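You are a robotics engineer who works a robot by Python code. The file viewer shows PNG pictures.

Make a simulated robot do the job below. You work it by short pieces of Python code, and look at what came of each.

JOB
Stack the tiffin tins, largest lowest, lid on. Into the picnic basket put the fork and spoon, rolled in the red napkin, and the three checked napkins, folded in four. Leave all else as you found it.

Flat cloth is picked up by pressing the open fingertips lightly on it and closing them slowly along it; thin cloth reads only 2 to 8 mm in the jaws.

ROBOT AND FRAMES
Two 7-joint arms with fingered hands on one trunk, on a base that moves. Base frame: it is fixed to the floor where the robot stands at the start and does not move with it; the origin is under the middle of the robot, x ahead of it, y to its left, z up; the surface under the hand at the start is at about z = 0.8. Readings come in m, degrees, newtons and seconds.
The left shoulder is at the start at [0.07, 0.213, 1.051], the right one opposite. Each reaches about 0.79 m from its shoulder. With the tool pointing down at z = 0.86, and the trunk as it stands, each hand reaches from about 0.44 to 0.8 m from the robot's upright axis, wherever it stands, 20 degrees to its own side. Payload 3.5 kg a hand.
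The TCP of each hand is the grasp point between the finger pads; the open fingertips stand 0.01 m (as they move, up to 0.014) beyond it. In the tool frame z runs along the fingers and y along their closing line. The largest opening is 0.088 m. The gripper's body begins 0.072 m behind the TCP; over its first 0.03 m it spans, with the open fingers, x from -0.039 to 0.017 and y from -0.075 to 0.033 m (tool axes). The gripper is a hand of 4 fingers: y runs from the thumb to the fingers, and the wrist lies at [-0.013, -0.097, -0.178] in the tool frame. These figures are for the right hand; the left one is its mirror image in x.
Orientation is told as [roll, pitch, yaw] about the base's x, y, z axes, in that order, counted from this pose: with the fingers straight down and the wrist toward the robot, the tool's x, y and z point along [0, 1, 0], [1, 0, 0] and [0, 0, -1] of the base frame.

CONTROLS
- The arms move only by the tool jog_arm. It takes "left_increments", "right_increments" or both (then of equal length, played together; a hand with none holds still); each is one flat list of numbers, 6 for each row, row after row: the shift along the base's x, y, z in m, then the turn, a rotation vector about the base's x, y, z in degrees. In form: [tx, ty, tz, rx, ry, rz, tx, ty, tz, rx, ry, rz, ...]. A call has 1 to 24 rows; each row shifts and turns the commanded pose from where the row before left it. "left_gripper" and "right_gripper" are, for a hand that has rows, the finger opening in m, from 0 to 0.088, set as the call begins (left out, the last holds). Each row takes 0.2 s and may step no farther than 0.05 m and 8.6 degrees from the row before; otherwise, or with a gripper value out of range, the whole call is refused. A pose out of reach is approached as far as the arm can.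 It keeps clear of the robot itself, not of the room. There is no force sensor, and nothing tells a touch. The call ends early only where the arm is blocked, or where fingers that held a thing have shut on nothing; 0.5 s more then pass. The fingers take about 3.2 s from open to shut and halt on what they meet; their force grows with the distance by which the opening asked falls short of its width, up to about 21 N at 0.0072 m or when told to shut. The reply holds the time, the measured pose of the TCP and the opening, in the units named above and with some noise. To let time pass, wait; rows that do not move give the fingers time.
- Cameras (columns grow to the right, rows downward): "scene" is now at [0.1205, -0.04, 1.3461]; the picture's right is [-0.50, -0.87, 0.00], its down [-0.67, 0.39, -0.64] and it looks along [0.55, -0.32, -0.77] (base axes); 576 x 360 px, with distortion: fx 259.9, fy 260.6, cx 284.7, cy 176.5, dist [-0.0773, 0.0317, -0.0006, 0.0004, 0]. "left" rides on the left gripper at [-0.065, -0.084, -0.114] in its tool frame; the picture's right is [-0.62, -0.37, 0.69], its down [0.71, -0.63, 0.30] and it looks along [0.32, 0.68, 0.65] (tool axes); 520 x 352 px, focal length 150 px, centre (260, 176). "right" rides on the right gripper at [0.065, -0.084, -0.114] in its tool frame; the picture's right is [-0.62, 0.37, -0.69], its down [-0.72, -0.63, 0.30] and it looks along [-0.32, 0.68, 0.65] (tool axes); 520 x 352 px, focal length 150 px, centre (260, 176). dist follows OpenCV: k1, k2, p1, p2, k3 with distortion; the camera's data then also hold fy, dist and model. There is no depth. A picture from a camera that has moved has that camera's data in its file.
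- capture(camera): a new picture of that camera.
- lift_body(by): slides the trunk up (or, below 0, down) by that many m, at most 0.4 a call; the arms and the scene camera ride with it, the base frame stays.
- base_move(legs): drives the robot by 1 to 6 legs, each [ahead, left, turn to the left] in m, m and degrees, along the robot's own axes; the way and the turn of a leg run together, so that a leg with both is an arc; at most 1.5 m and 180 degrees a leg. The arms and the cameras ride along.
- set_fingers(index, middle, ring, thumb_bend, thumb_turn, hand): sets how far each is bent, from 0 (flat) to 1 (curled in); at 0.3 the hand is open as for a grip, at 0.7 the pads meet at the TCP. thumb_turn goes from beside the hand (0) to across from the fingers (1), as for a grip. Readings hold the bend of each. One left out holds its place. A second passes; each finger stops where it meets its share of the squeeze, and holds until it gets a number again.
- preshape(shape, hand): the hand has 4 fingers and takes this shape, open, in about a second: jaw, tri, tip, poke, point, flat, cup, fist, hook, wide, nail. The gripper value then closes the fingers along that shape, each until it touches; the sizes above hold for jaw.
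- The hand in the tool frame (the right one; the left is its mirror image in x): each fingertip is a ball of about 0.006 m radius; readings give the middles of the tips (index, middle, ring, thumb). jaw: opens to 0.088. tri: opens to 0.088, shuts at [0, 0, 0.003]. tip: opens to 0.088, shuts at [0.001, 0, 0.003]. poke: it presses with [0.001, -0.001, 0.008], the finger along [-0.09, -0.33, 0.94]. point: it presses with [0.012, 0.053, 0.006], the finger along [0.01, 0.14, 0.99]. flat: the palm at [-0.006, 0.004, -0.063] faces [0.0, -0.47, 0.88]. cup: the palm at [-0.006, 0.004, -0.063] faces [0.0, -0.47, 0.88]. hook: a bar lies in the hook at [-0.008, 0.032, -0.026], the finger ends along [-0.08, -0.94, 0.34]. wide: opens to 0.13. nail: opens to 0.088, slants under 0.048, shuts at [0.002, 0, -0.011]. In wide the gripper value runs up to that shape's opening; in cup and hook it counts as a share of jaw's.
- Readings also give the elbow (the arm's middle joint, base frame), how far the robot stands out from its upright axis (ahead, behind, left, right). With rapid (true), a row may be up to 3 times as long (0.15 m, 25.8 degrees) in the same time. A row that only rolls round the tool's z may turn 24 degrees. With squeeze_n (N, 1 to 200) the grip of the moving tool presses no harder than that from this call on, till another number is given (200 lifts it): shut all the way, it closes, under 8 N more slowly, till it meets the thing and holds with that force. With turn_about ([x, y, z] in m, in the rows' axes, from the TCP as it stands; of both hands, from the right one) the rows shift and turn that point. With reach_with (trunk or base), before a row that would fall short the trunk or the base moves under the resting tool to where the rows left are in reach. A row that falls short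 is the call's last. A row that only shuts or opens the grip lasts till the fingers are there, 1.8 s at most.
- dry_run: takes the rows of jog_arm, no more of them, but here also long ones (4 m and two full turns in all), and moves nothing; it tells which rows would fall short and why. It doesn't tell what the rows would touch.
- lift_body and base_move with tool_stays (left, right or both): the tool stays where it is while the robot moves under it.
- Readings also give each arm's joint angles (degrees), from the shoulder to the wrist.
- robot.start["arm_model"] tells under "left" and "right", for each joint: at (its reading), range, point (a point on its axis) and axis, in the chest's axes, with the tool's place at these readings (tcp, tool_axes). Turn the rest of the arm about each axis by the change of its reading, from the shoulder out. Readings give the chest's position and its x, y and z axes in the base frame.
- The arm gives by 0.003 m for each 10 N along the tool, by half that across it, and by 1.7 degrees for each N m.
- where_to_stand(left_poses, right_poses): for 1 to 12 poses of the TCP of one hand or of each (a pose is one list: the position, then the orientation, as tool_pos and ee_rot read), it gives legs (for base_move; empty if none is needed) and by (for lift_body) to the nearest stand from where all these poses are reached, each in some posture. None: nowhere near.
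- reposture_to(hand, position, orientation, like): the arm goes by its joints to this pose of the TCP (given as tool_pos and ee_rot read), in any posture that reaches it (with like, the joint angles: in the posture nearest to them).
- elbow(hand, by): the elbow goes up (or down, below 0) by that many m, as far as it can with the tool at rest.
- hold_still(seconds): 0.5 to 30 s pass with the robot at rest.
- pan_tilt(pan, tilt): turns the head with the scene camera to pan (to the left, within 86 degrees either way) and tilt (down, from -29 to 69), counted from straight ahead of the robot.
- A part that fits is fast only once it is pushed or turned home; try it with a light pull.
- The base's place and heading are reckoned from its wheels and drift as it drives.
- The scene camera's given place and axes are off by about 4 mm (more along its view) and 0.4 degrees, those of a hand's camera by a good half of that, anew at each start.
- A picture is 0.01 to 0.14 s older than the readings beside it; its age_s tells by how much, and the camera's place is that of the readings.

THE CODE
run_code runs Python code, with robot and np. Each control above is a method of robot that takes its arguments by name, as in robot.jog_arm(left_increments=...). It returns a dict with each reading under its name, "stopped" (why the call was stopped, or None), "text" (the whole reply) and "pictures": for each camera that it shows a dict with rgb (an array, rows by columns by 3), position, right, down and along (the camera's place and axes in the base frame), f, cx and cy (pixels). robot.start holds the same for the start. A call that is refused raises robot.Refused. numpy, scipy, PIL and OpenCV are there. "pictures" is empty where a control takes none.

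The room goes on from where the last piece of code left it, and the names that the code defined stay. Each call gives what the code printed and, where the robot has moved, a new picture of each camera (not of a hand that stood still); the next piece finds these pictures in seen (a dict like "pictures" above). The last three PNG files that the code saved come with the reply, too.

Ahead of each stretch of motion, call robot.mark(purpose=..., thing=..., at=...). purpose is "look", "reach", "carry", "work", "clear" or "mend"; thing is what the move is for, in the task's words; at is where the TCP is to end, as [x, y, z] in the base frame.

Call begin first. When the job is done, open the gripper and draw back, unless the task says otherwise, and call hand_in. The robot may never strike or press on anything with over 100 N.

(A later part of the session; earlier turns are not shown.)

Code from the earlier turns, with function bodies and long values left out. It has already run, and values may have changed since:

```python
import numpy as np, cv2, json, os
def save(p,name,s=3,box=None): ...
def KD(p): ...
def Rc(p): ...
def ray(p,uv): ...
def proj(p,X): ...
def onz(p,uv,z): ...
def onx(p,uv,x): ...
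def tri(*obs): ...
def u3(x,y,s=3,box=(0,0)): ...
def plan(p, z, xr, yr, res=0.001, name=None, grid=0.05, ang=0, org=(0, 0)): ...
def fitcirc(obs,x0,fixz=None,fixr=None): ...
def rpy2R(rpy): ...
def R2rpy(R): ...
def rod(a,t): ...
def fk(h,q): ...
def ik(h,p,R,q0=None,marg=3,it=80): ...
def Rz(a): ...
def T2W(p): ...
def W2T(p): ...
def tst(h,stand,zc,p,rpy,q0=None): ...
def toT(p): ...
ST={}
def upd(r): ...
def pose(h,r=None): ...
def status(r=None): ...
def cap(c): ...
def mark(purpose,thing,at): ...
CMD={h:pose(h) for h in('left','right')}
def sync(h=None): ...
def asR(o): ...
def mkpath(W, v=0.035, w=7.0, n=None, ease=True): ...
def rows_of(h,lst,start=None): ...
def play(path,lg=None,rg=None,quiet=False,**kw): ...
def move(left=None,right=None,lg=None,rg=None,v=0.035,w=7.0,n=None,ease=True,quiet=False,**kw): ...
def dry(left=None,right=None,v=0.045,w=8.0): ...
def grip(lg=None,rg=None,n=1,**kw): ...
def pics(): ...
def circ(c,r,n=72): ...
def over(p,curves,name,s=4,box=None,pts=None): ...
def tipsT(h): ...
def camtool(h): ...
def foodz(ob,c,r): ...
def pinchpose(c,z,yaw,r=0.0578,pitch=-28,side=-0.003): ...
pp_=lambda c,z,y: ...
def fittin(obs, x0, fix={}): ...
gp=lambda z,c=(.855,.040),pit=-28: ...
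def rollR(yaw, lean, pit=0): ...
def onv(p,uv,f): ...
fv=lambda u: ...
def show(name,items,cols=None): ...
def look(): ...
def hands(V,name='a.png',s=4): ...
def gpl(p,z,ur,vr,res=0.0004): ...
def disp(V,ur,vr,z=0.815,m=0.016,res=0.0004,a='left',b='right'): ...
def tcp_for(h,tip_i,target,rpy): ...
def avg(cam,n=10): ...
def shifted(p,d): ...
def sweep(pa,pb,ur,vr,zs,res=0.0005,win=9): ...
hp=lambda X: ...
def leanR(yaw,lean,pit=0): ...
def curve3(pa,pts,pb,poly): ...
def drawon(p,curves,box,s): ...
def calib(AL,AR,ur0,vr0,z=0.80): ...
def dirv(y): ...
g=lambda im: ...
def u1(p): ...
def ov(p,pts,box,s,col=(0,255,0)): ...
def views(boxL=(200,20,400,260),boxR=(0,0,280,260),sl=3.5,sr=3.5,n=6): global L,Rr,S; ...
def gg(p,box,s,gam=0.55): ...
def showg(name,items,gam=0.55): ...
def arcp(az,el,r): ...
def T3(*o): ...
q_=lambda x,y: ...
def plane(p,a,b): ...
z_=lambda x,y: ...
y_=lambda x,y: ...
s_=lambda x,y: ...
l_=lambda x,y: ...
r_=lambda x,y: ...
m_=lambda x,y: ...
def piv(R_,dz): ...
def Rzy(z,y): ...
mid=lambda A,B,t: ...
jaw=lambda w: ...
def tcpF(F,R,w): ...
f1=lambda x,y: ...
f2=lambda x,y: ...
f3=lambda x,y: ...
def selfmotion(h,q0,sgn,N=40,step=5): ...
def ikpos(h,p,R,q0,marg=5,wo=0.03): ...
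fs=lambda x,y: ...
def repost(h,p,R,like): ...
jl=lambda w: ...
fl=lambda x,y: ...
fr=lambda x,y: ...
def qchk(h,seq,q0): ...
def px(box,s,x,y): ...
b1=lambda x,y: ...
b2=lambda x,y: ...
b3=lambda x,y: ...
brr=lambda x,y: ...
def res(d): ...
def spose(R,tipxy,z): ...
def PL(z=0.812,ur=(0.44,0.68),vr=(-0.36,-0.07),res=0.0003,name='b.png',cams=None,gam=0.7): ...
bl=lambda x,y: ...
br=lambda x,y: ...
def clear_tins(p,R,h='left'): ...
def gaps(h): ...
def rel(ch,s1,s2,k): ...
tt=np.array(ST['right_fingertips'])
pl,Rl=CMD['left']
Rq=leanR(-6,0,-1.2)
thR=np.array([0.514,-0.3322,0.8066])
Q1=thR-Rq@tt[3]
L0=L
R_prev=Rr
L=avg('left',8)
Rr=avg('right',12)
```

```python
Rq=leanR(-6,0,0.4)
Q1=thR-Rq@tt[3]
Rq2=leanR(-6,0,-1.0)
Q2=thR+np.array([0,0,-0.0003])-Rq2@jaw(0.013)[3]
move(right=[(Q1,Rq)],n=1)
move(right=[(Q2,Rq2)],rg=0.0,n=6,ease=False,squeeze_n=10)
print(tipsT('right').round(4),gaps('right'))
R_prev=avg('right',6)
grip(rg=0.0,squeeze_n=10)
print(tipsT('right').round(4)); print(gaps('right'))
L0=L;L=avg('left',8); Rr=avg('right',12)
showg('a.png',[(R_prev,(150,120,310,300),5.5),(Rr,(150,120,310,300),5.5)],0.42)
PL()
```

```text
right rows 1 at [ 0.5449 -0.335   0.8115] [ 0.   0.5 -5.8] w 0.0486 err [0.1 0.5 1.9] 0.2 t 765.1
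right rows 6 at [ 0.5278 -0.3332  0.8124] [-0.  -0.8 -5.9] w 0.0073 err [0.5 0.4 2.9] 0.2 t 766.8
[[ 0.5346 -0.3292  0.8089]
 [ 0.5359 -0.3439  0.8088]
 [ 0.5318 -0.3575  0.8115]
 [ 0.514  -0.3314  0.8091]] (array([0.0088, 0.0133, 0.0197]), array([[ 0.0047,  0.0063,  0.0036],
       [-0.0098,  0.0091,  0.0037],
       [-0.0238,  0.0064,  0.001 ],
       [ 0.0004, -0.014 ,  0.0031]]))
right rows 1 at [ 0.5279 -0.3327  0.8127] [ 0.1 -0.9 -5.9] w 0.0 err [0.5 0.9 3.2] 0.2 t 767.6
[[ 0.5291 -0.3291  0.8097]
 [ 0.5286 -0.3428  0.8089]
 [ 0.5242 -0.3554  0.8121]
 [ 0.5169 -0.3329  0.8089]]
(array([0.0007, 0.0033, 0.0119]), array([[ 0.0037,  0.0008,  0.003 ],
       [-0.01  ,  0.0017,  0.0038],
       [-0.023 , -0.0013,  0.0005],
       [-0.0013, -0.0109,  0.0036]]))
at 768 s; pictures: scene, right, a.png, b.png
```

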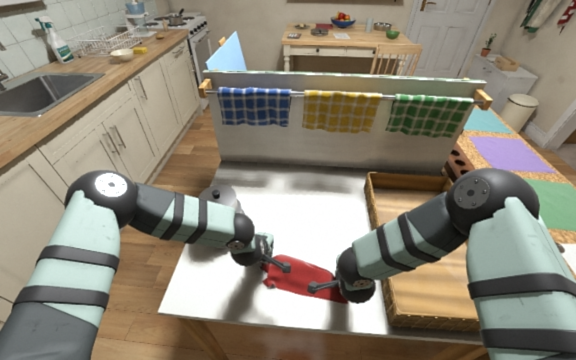

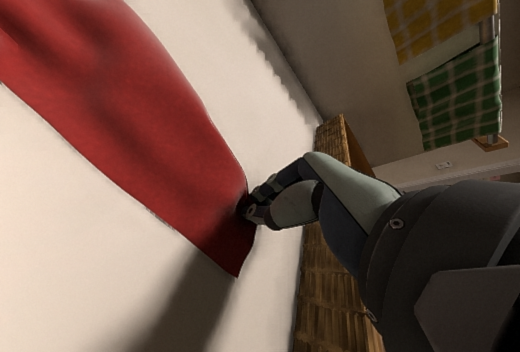

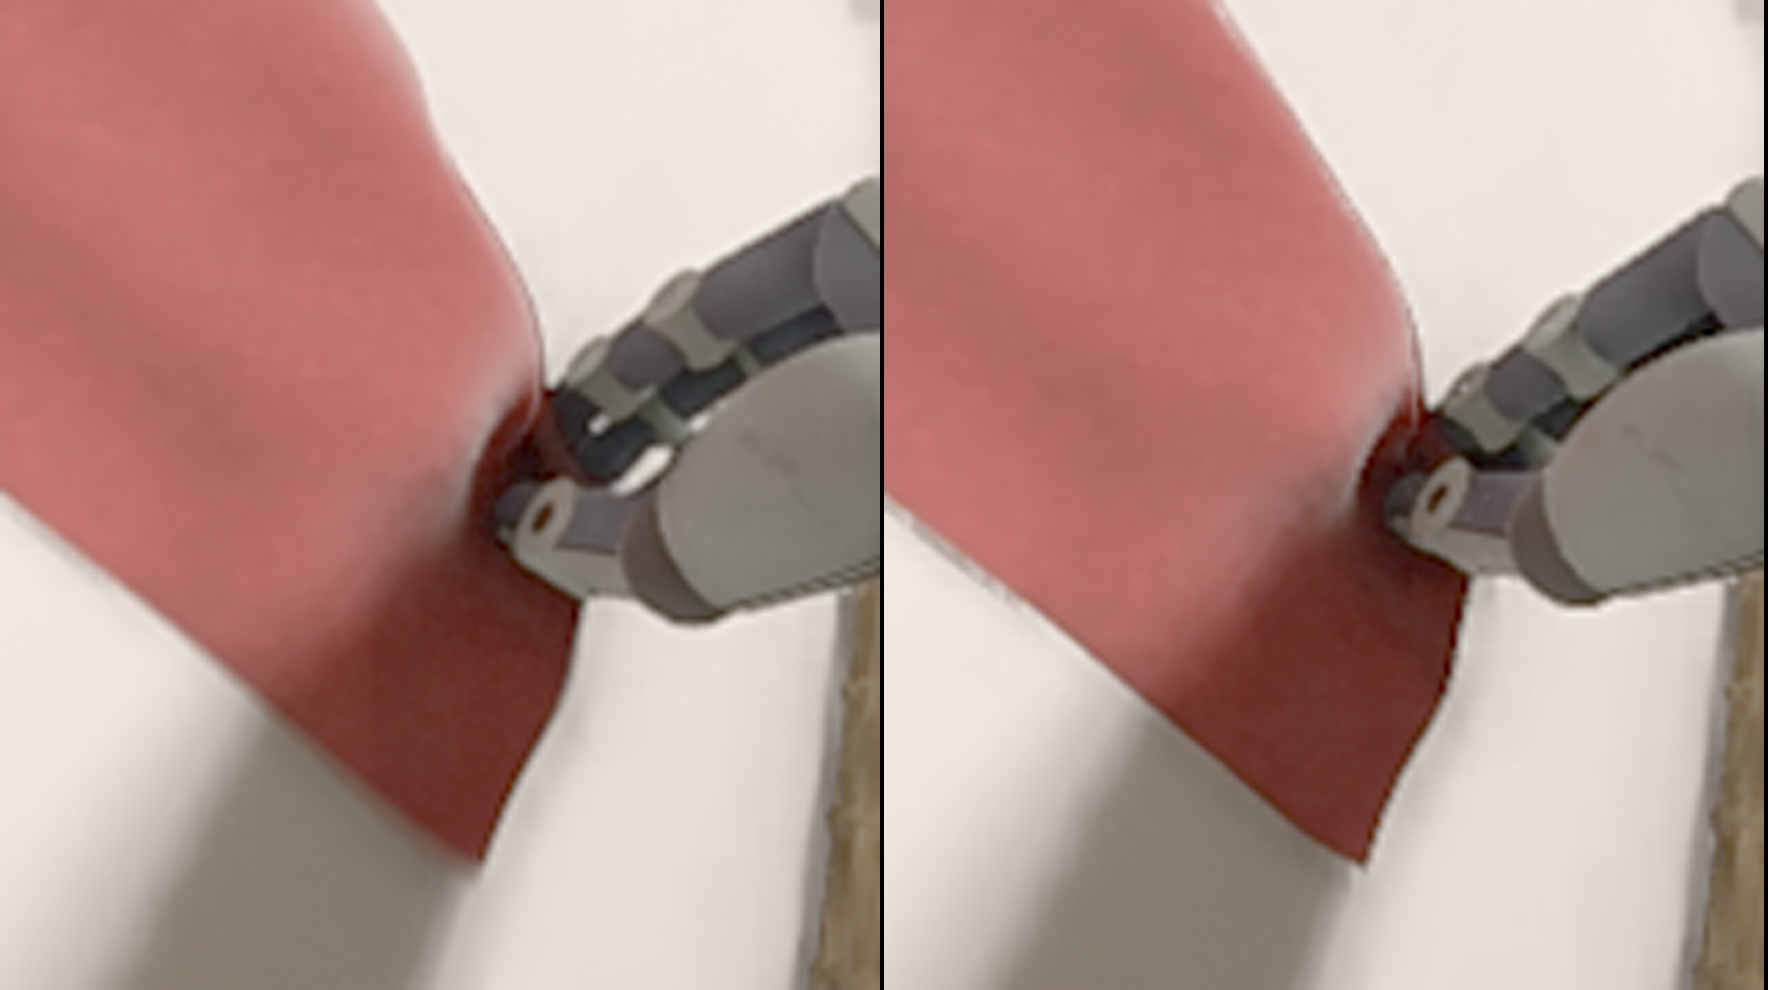

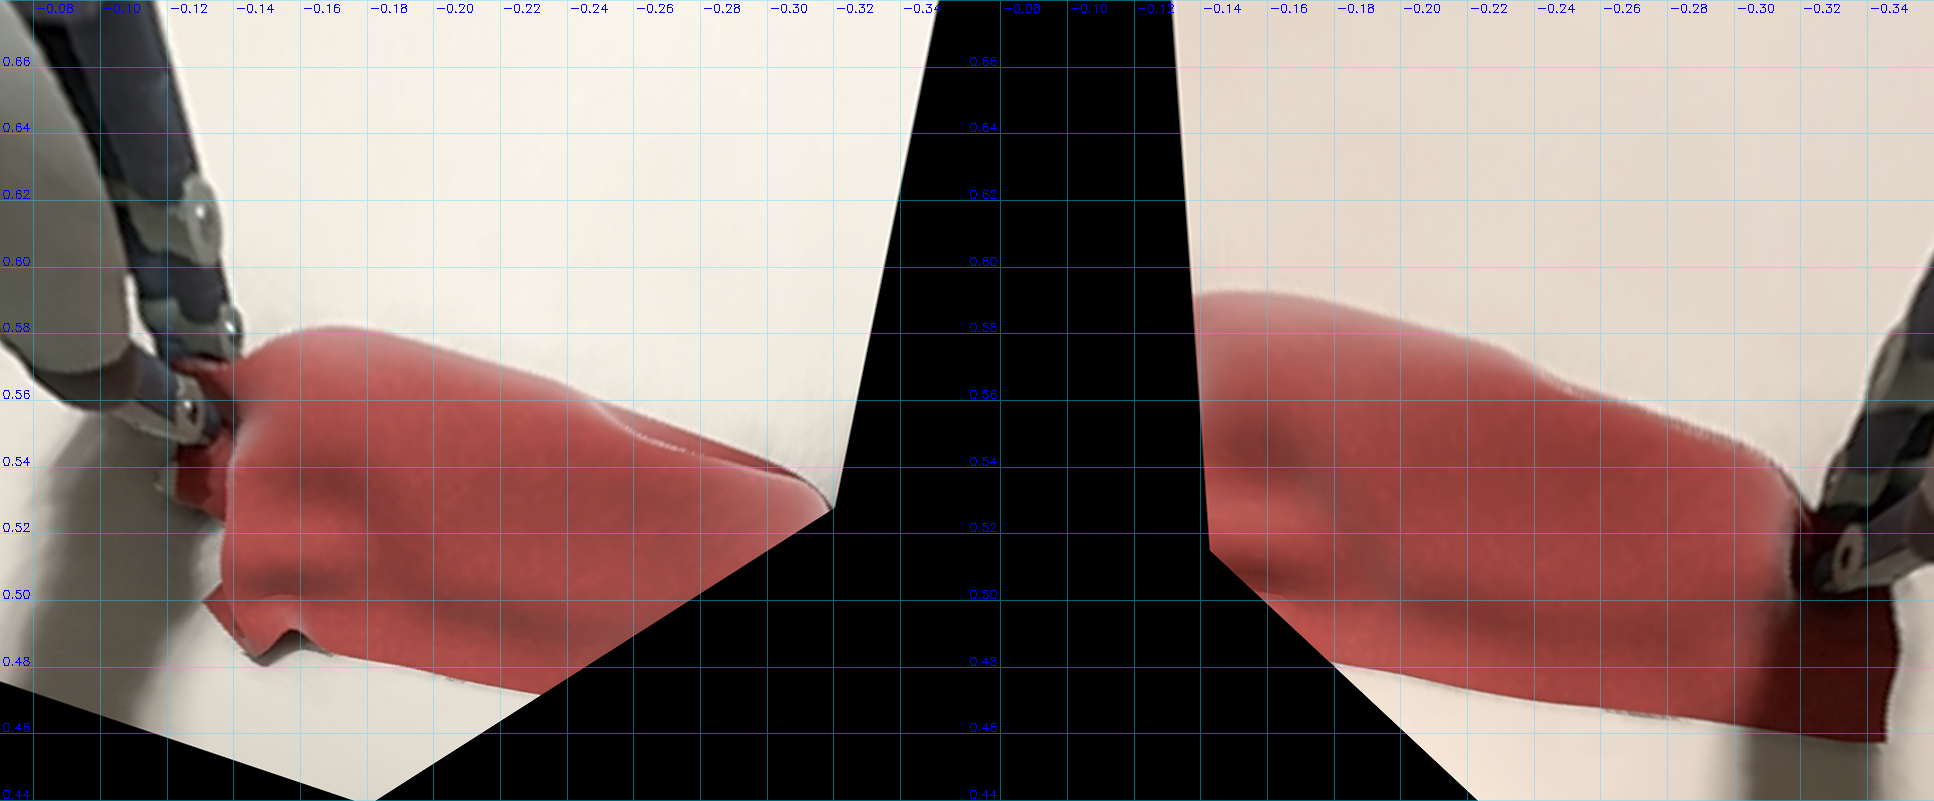

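```python
mark('carry','fork and spoon in the red napkin',[0.528,-0.332,0.826])
pl,Rl=CMD['left'];pr,Rr_=CMD['right']
move(left=[(np.array([pl[0],pl[1]-0.001,0.826]),Rl)],right=[(np.array([pr[0],pr[1]+0.001,0.826]),Rr_)],n=5)
print(gaps('right'),gaps('left'))
L0=L;R_prev=Rr;L=avg('left',12); Rr=avg('right',12)
showg('a.png',[(L,(230,140,380,300),5.8),(Rr,(150,140,300,300),5.8)],0.42)
showg('c.png',[(L,(240,0,520,300),3.2),(Rr,(0,0,300,300),3.2)],0.6)
```

```text
left rows 5 at [ 0.5667 -0.1314  0.8248] [-0.1  2.7 -5.1] w 0.0 err [ 0.4  2.9 -1.2] 0.2 t 769.1
right rows 5 at [ 0.5272 -0.333   0.8258] [-0.  -0.8 -5.9] w 0.0 err [-0.2 -0.4 -0.2] 0.2 t 769.1
(array([0.0007, 0.0033, 0.0119]), array([[ 0.0037,  0.0008,  0.003 ],
       [-0.01  ,  0.0017,  0.0038],
       [-0.023 , -0.0013,  0.0005],
       [-0.0013, -0.0109,  0.0036]])) (array([0.0021, 0.0034, 0.0126]), array([[-0.0064,  0.0008,  0.0029],
       [ 0.0079,  0.0018,  0.0044],
       [ 0.0231, -0.002 , -0.0007],
       [ 0.0005, -0.0114,  0.0015]]))
at 769 s; pictures: scene, right, left, a.png, c.png
```

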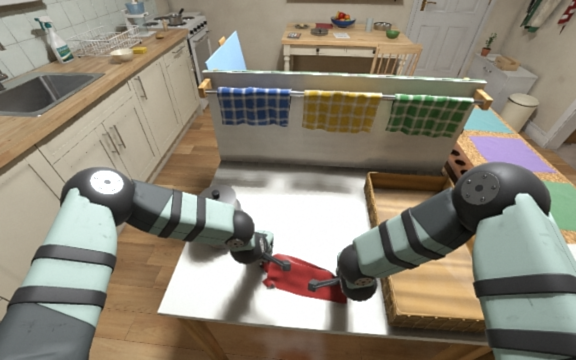

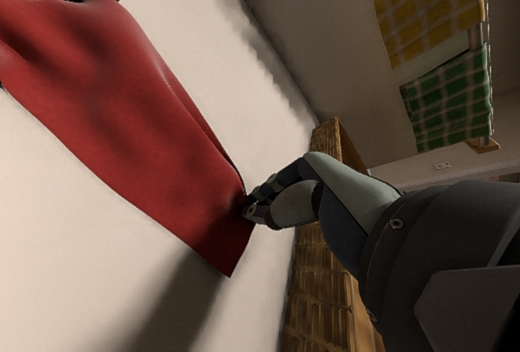

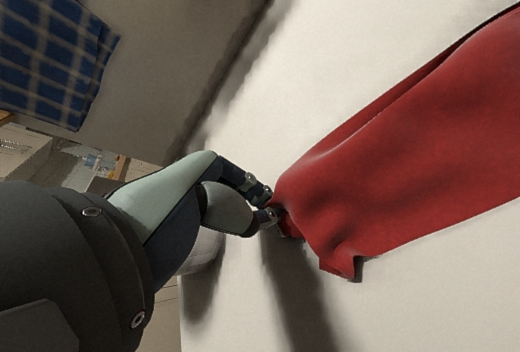

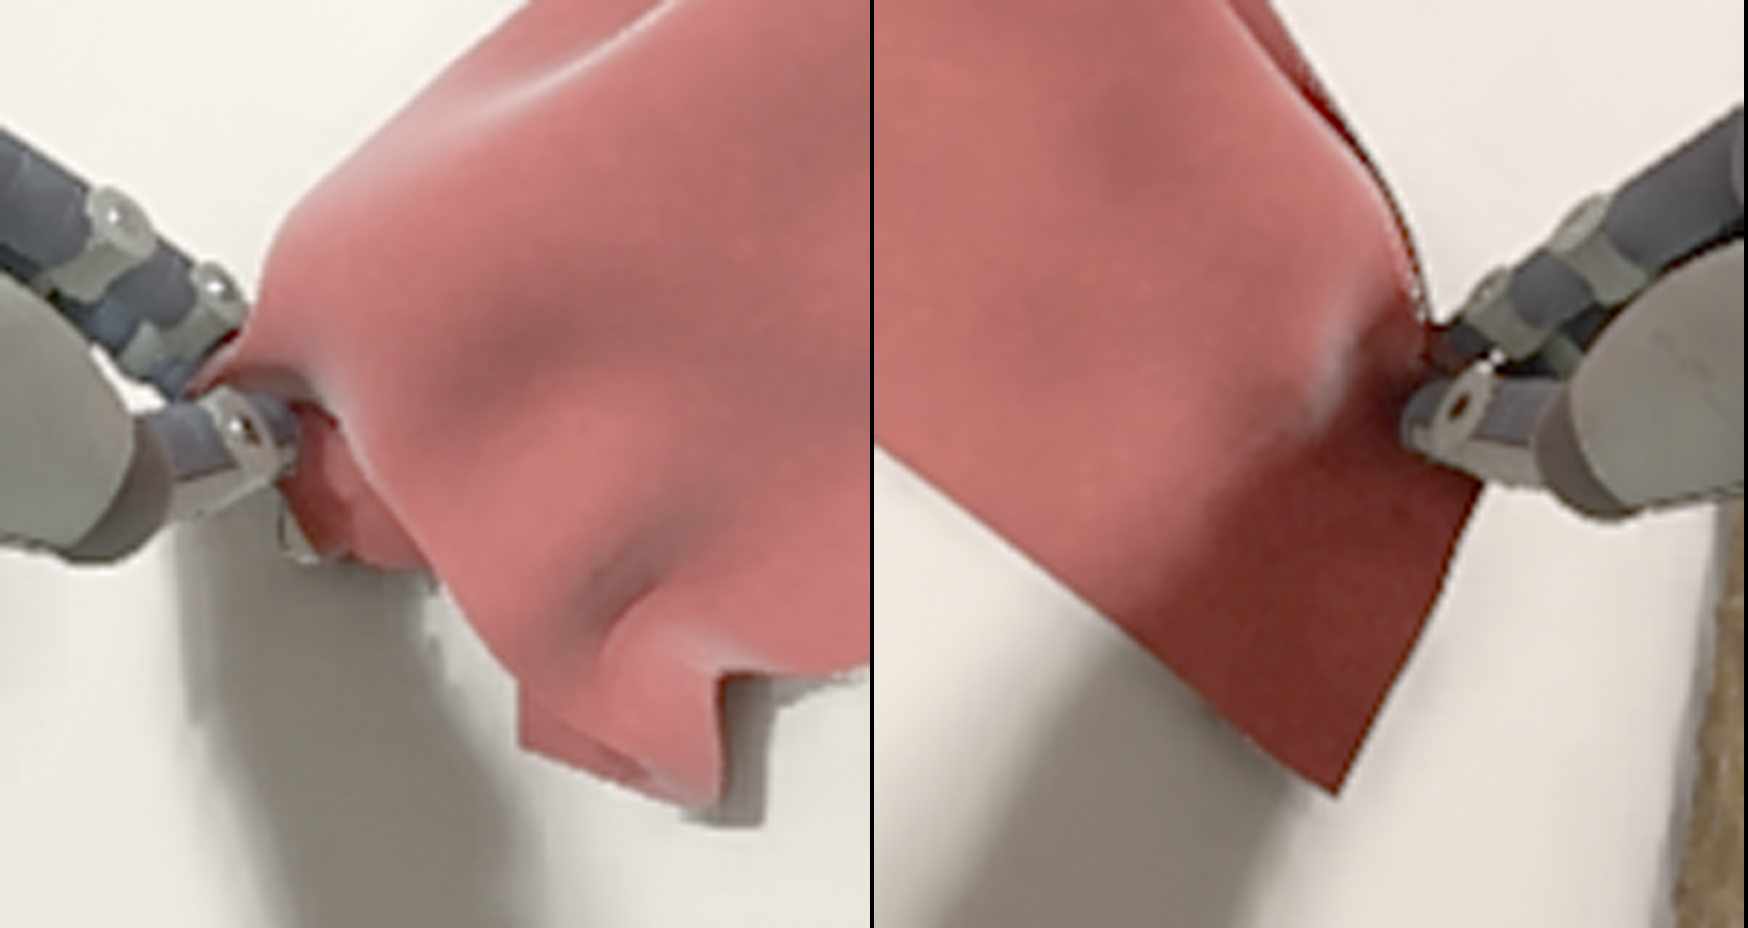

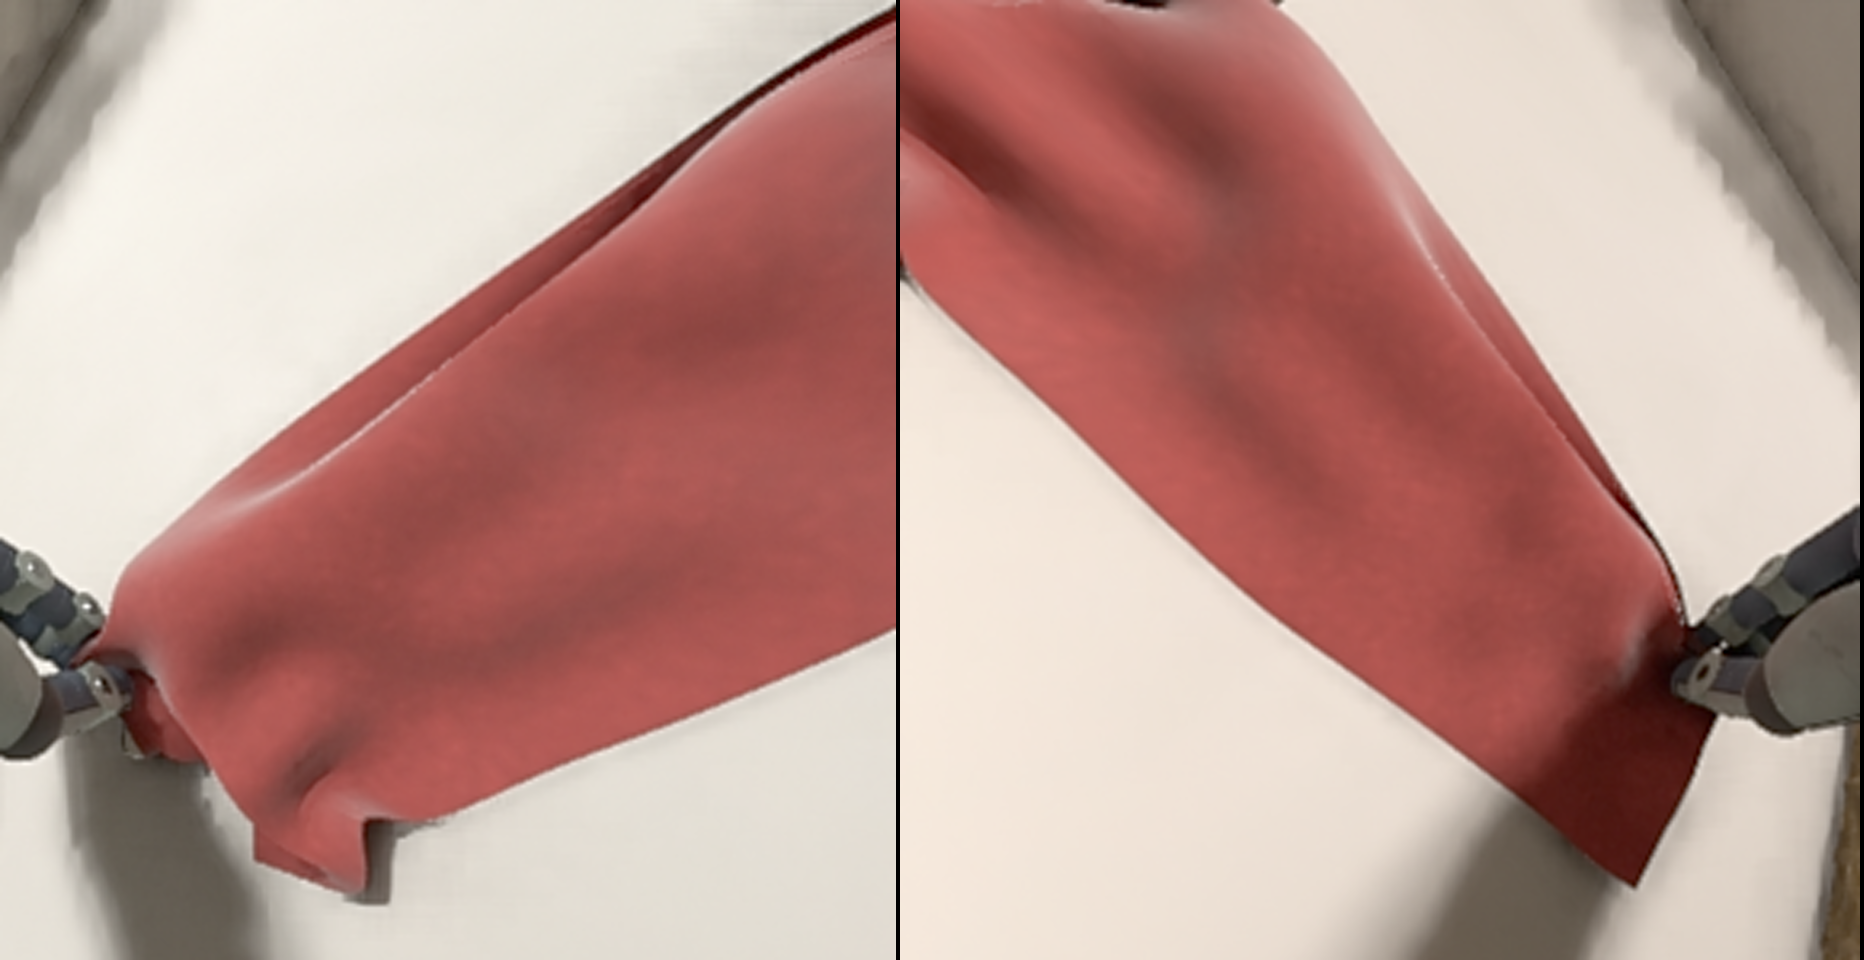

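```python
pl,Rl=CMD['left'];pr,Rr_=CMD['right']
move(left=[(np.array([pl[0]-0.003,pl[1]-0.001,0.839]),Rl)],right=[(np.array([pr[0]-0.001,pr[1]+0.001,0.839]),Rr_)],n=5)
print(gaps('right')[0],gaps('left')[0])
L0=L;R_prev=Rr;L=avg('left',12); Rr=avg('right',12);S=avg('scene',8)
showg('a.png',[(L,(230,140,380,300),5.8),(Rr,(150,140,300,300),5.8)],0.42)
showg('c.png',[(L,(240,0,520,300),3.2),(Rr,(0,0,300,300),3.2)],0.6)
showg('b.png',[(S,(230,230,390,320),9)],0.7)
```

```text
left rows 5 at [ 0.5633 -0.1332  0.8377] [-0.1  2.7 -5.1] w 0.0 err [-0.1  2.1 -1.3] 0.2 t 771.8
right rows 5 at [ 0.5263 -0.3317  0.8389] [-0.  -0.8 -5.9] w 0.0 err [-0.1 -0.1 -0.1] 0.2 t 771.8
[0.0007 0.0033 0.0119] [0.0021 0.0034 0.0126]
at 772 s; pictures: scene, right, left, a.png, c.png, b.png
```

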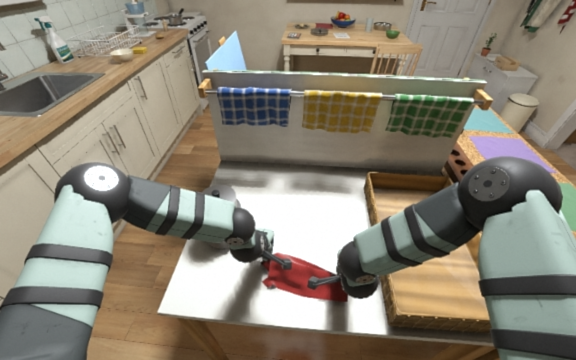

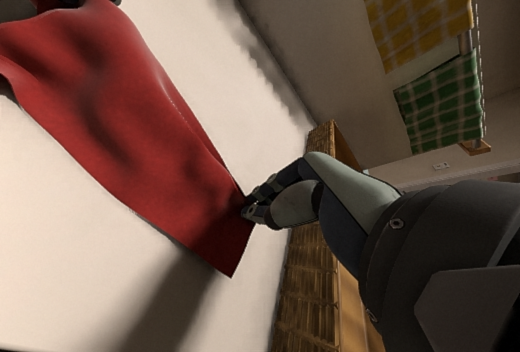

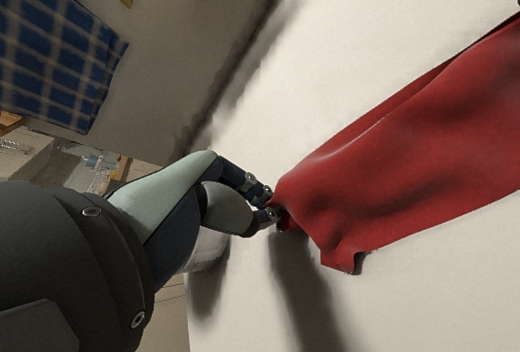

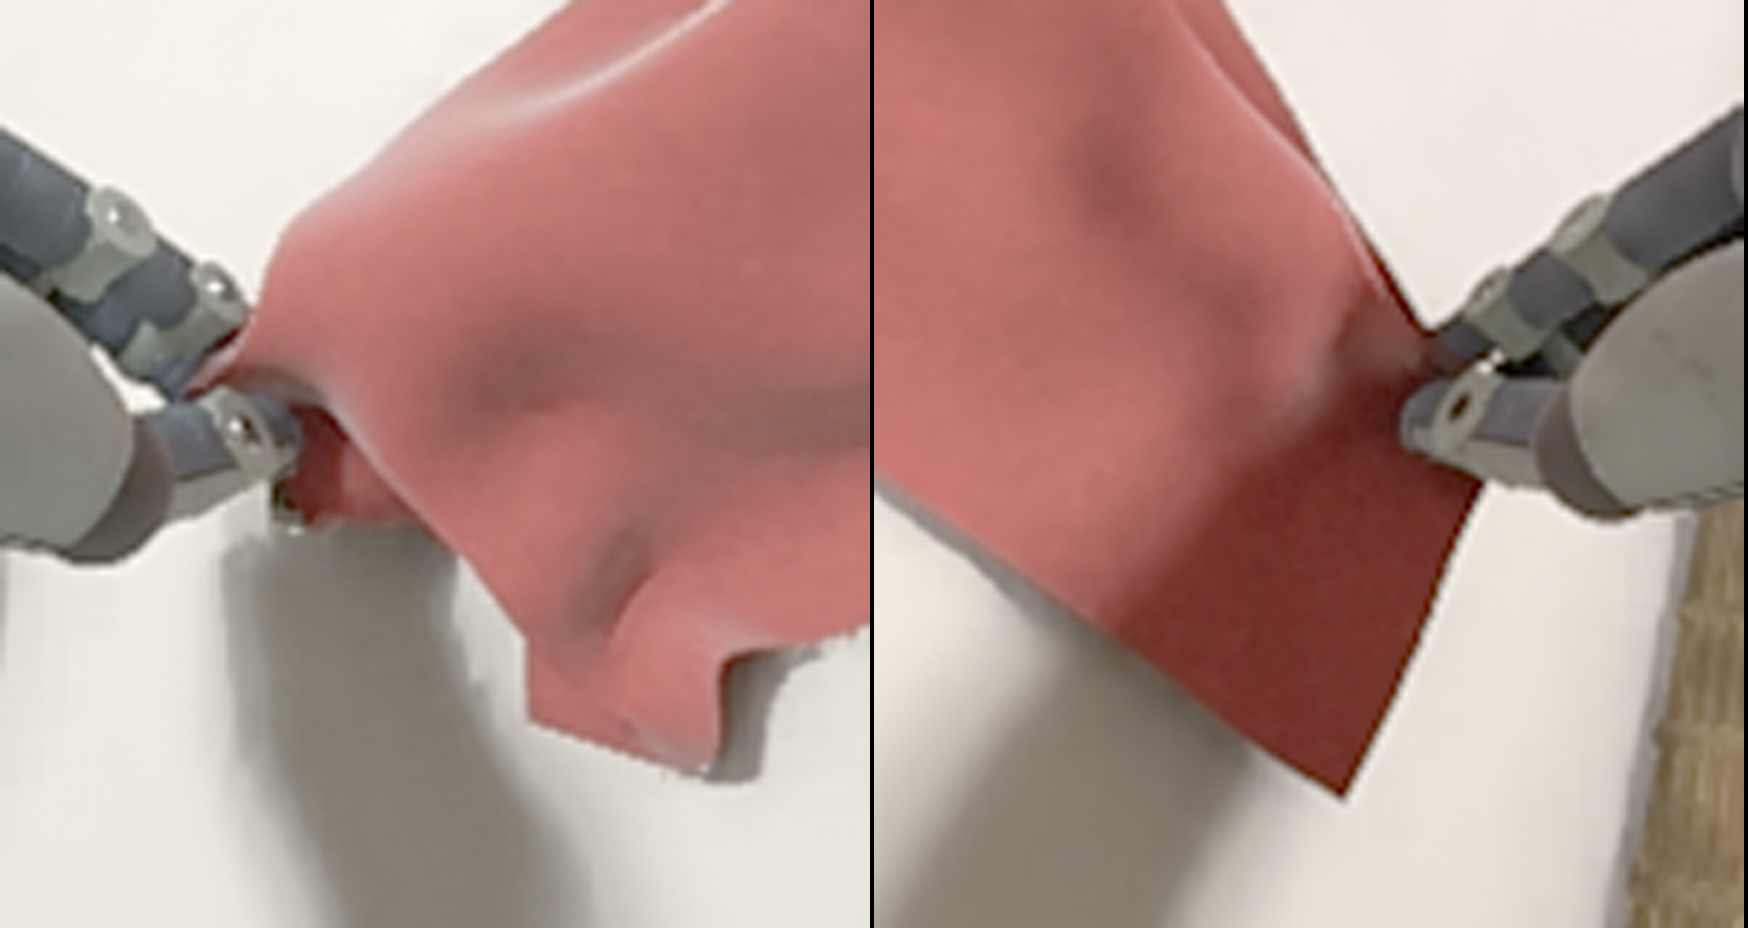

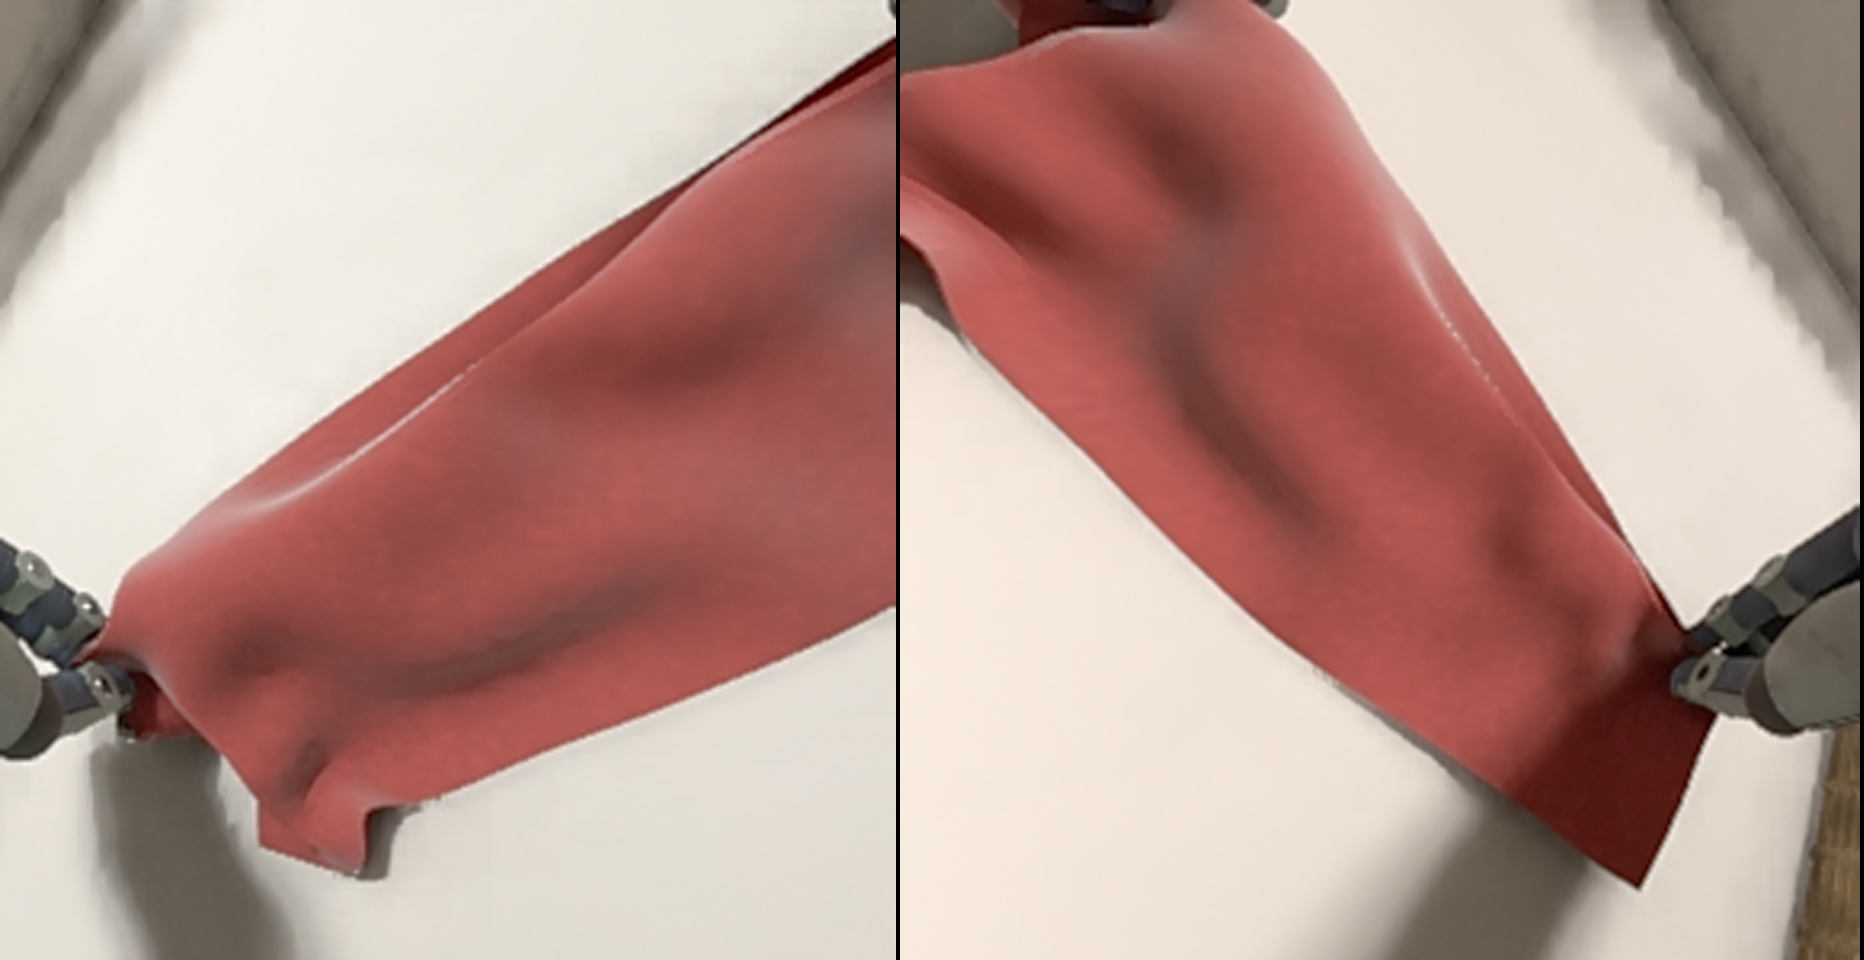

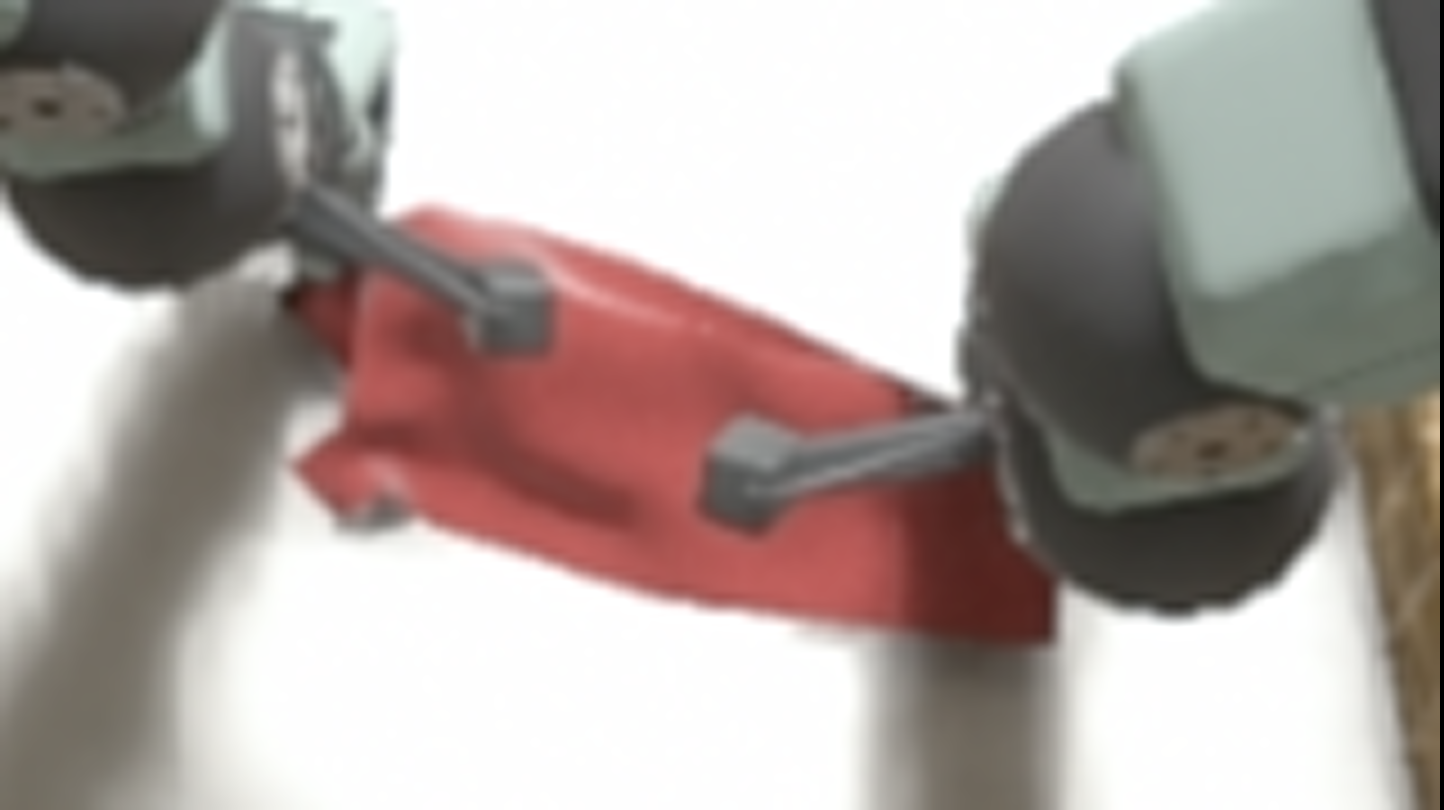

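```python
pl,Rl=CMD['left'];pr,Rr_=CMD['right']
move(left=[(np.array([pl[0]-0.003,pl[1]-0.000,0.857]),Rl)],right=[(np.array([pr[0]-0.001,pr[1],0.857]),Rr_)],n=6)
print(gaps('right')[0],gaps('left')[0])
L0=L;R_prev=Rr;L=avg('left',12); Rr=avg('right',12);S=avg('scene',8)
showg('a.png',[(L,(230,140,380,300),5.8),(Rr,(150,140,300,300),5.8)],0.42)
showg('c.png',[(L,(240,0,520,300),3.2),(Rr,(0,0,300,300),3.2)],0.6)
showg('b.png',[(S,(230,230,390,320),9)],0.7)
```

```text
left rows 6 at [ 0.5607 -0.1329  0.8559] [-0.1  2.7 -5.1] w 0.0 err [ 0.3  2.4 -1.1] 0.2 t 773.5
right rows 6 at [ 0.5253 -0.3322  0.8564] [-0.  -0.8 -5.9] w 0.0 err [-0.  -0.6 -0.6] 0.2 t 773.5
[0.0007 0.0033 0.0119] [0.0021 0.0034 0.0126]
at 774 s; pictures: scene, right, left, a.png, c.png, b.png
```

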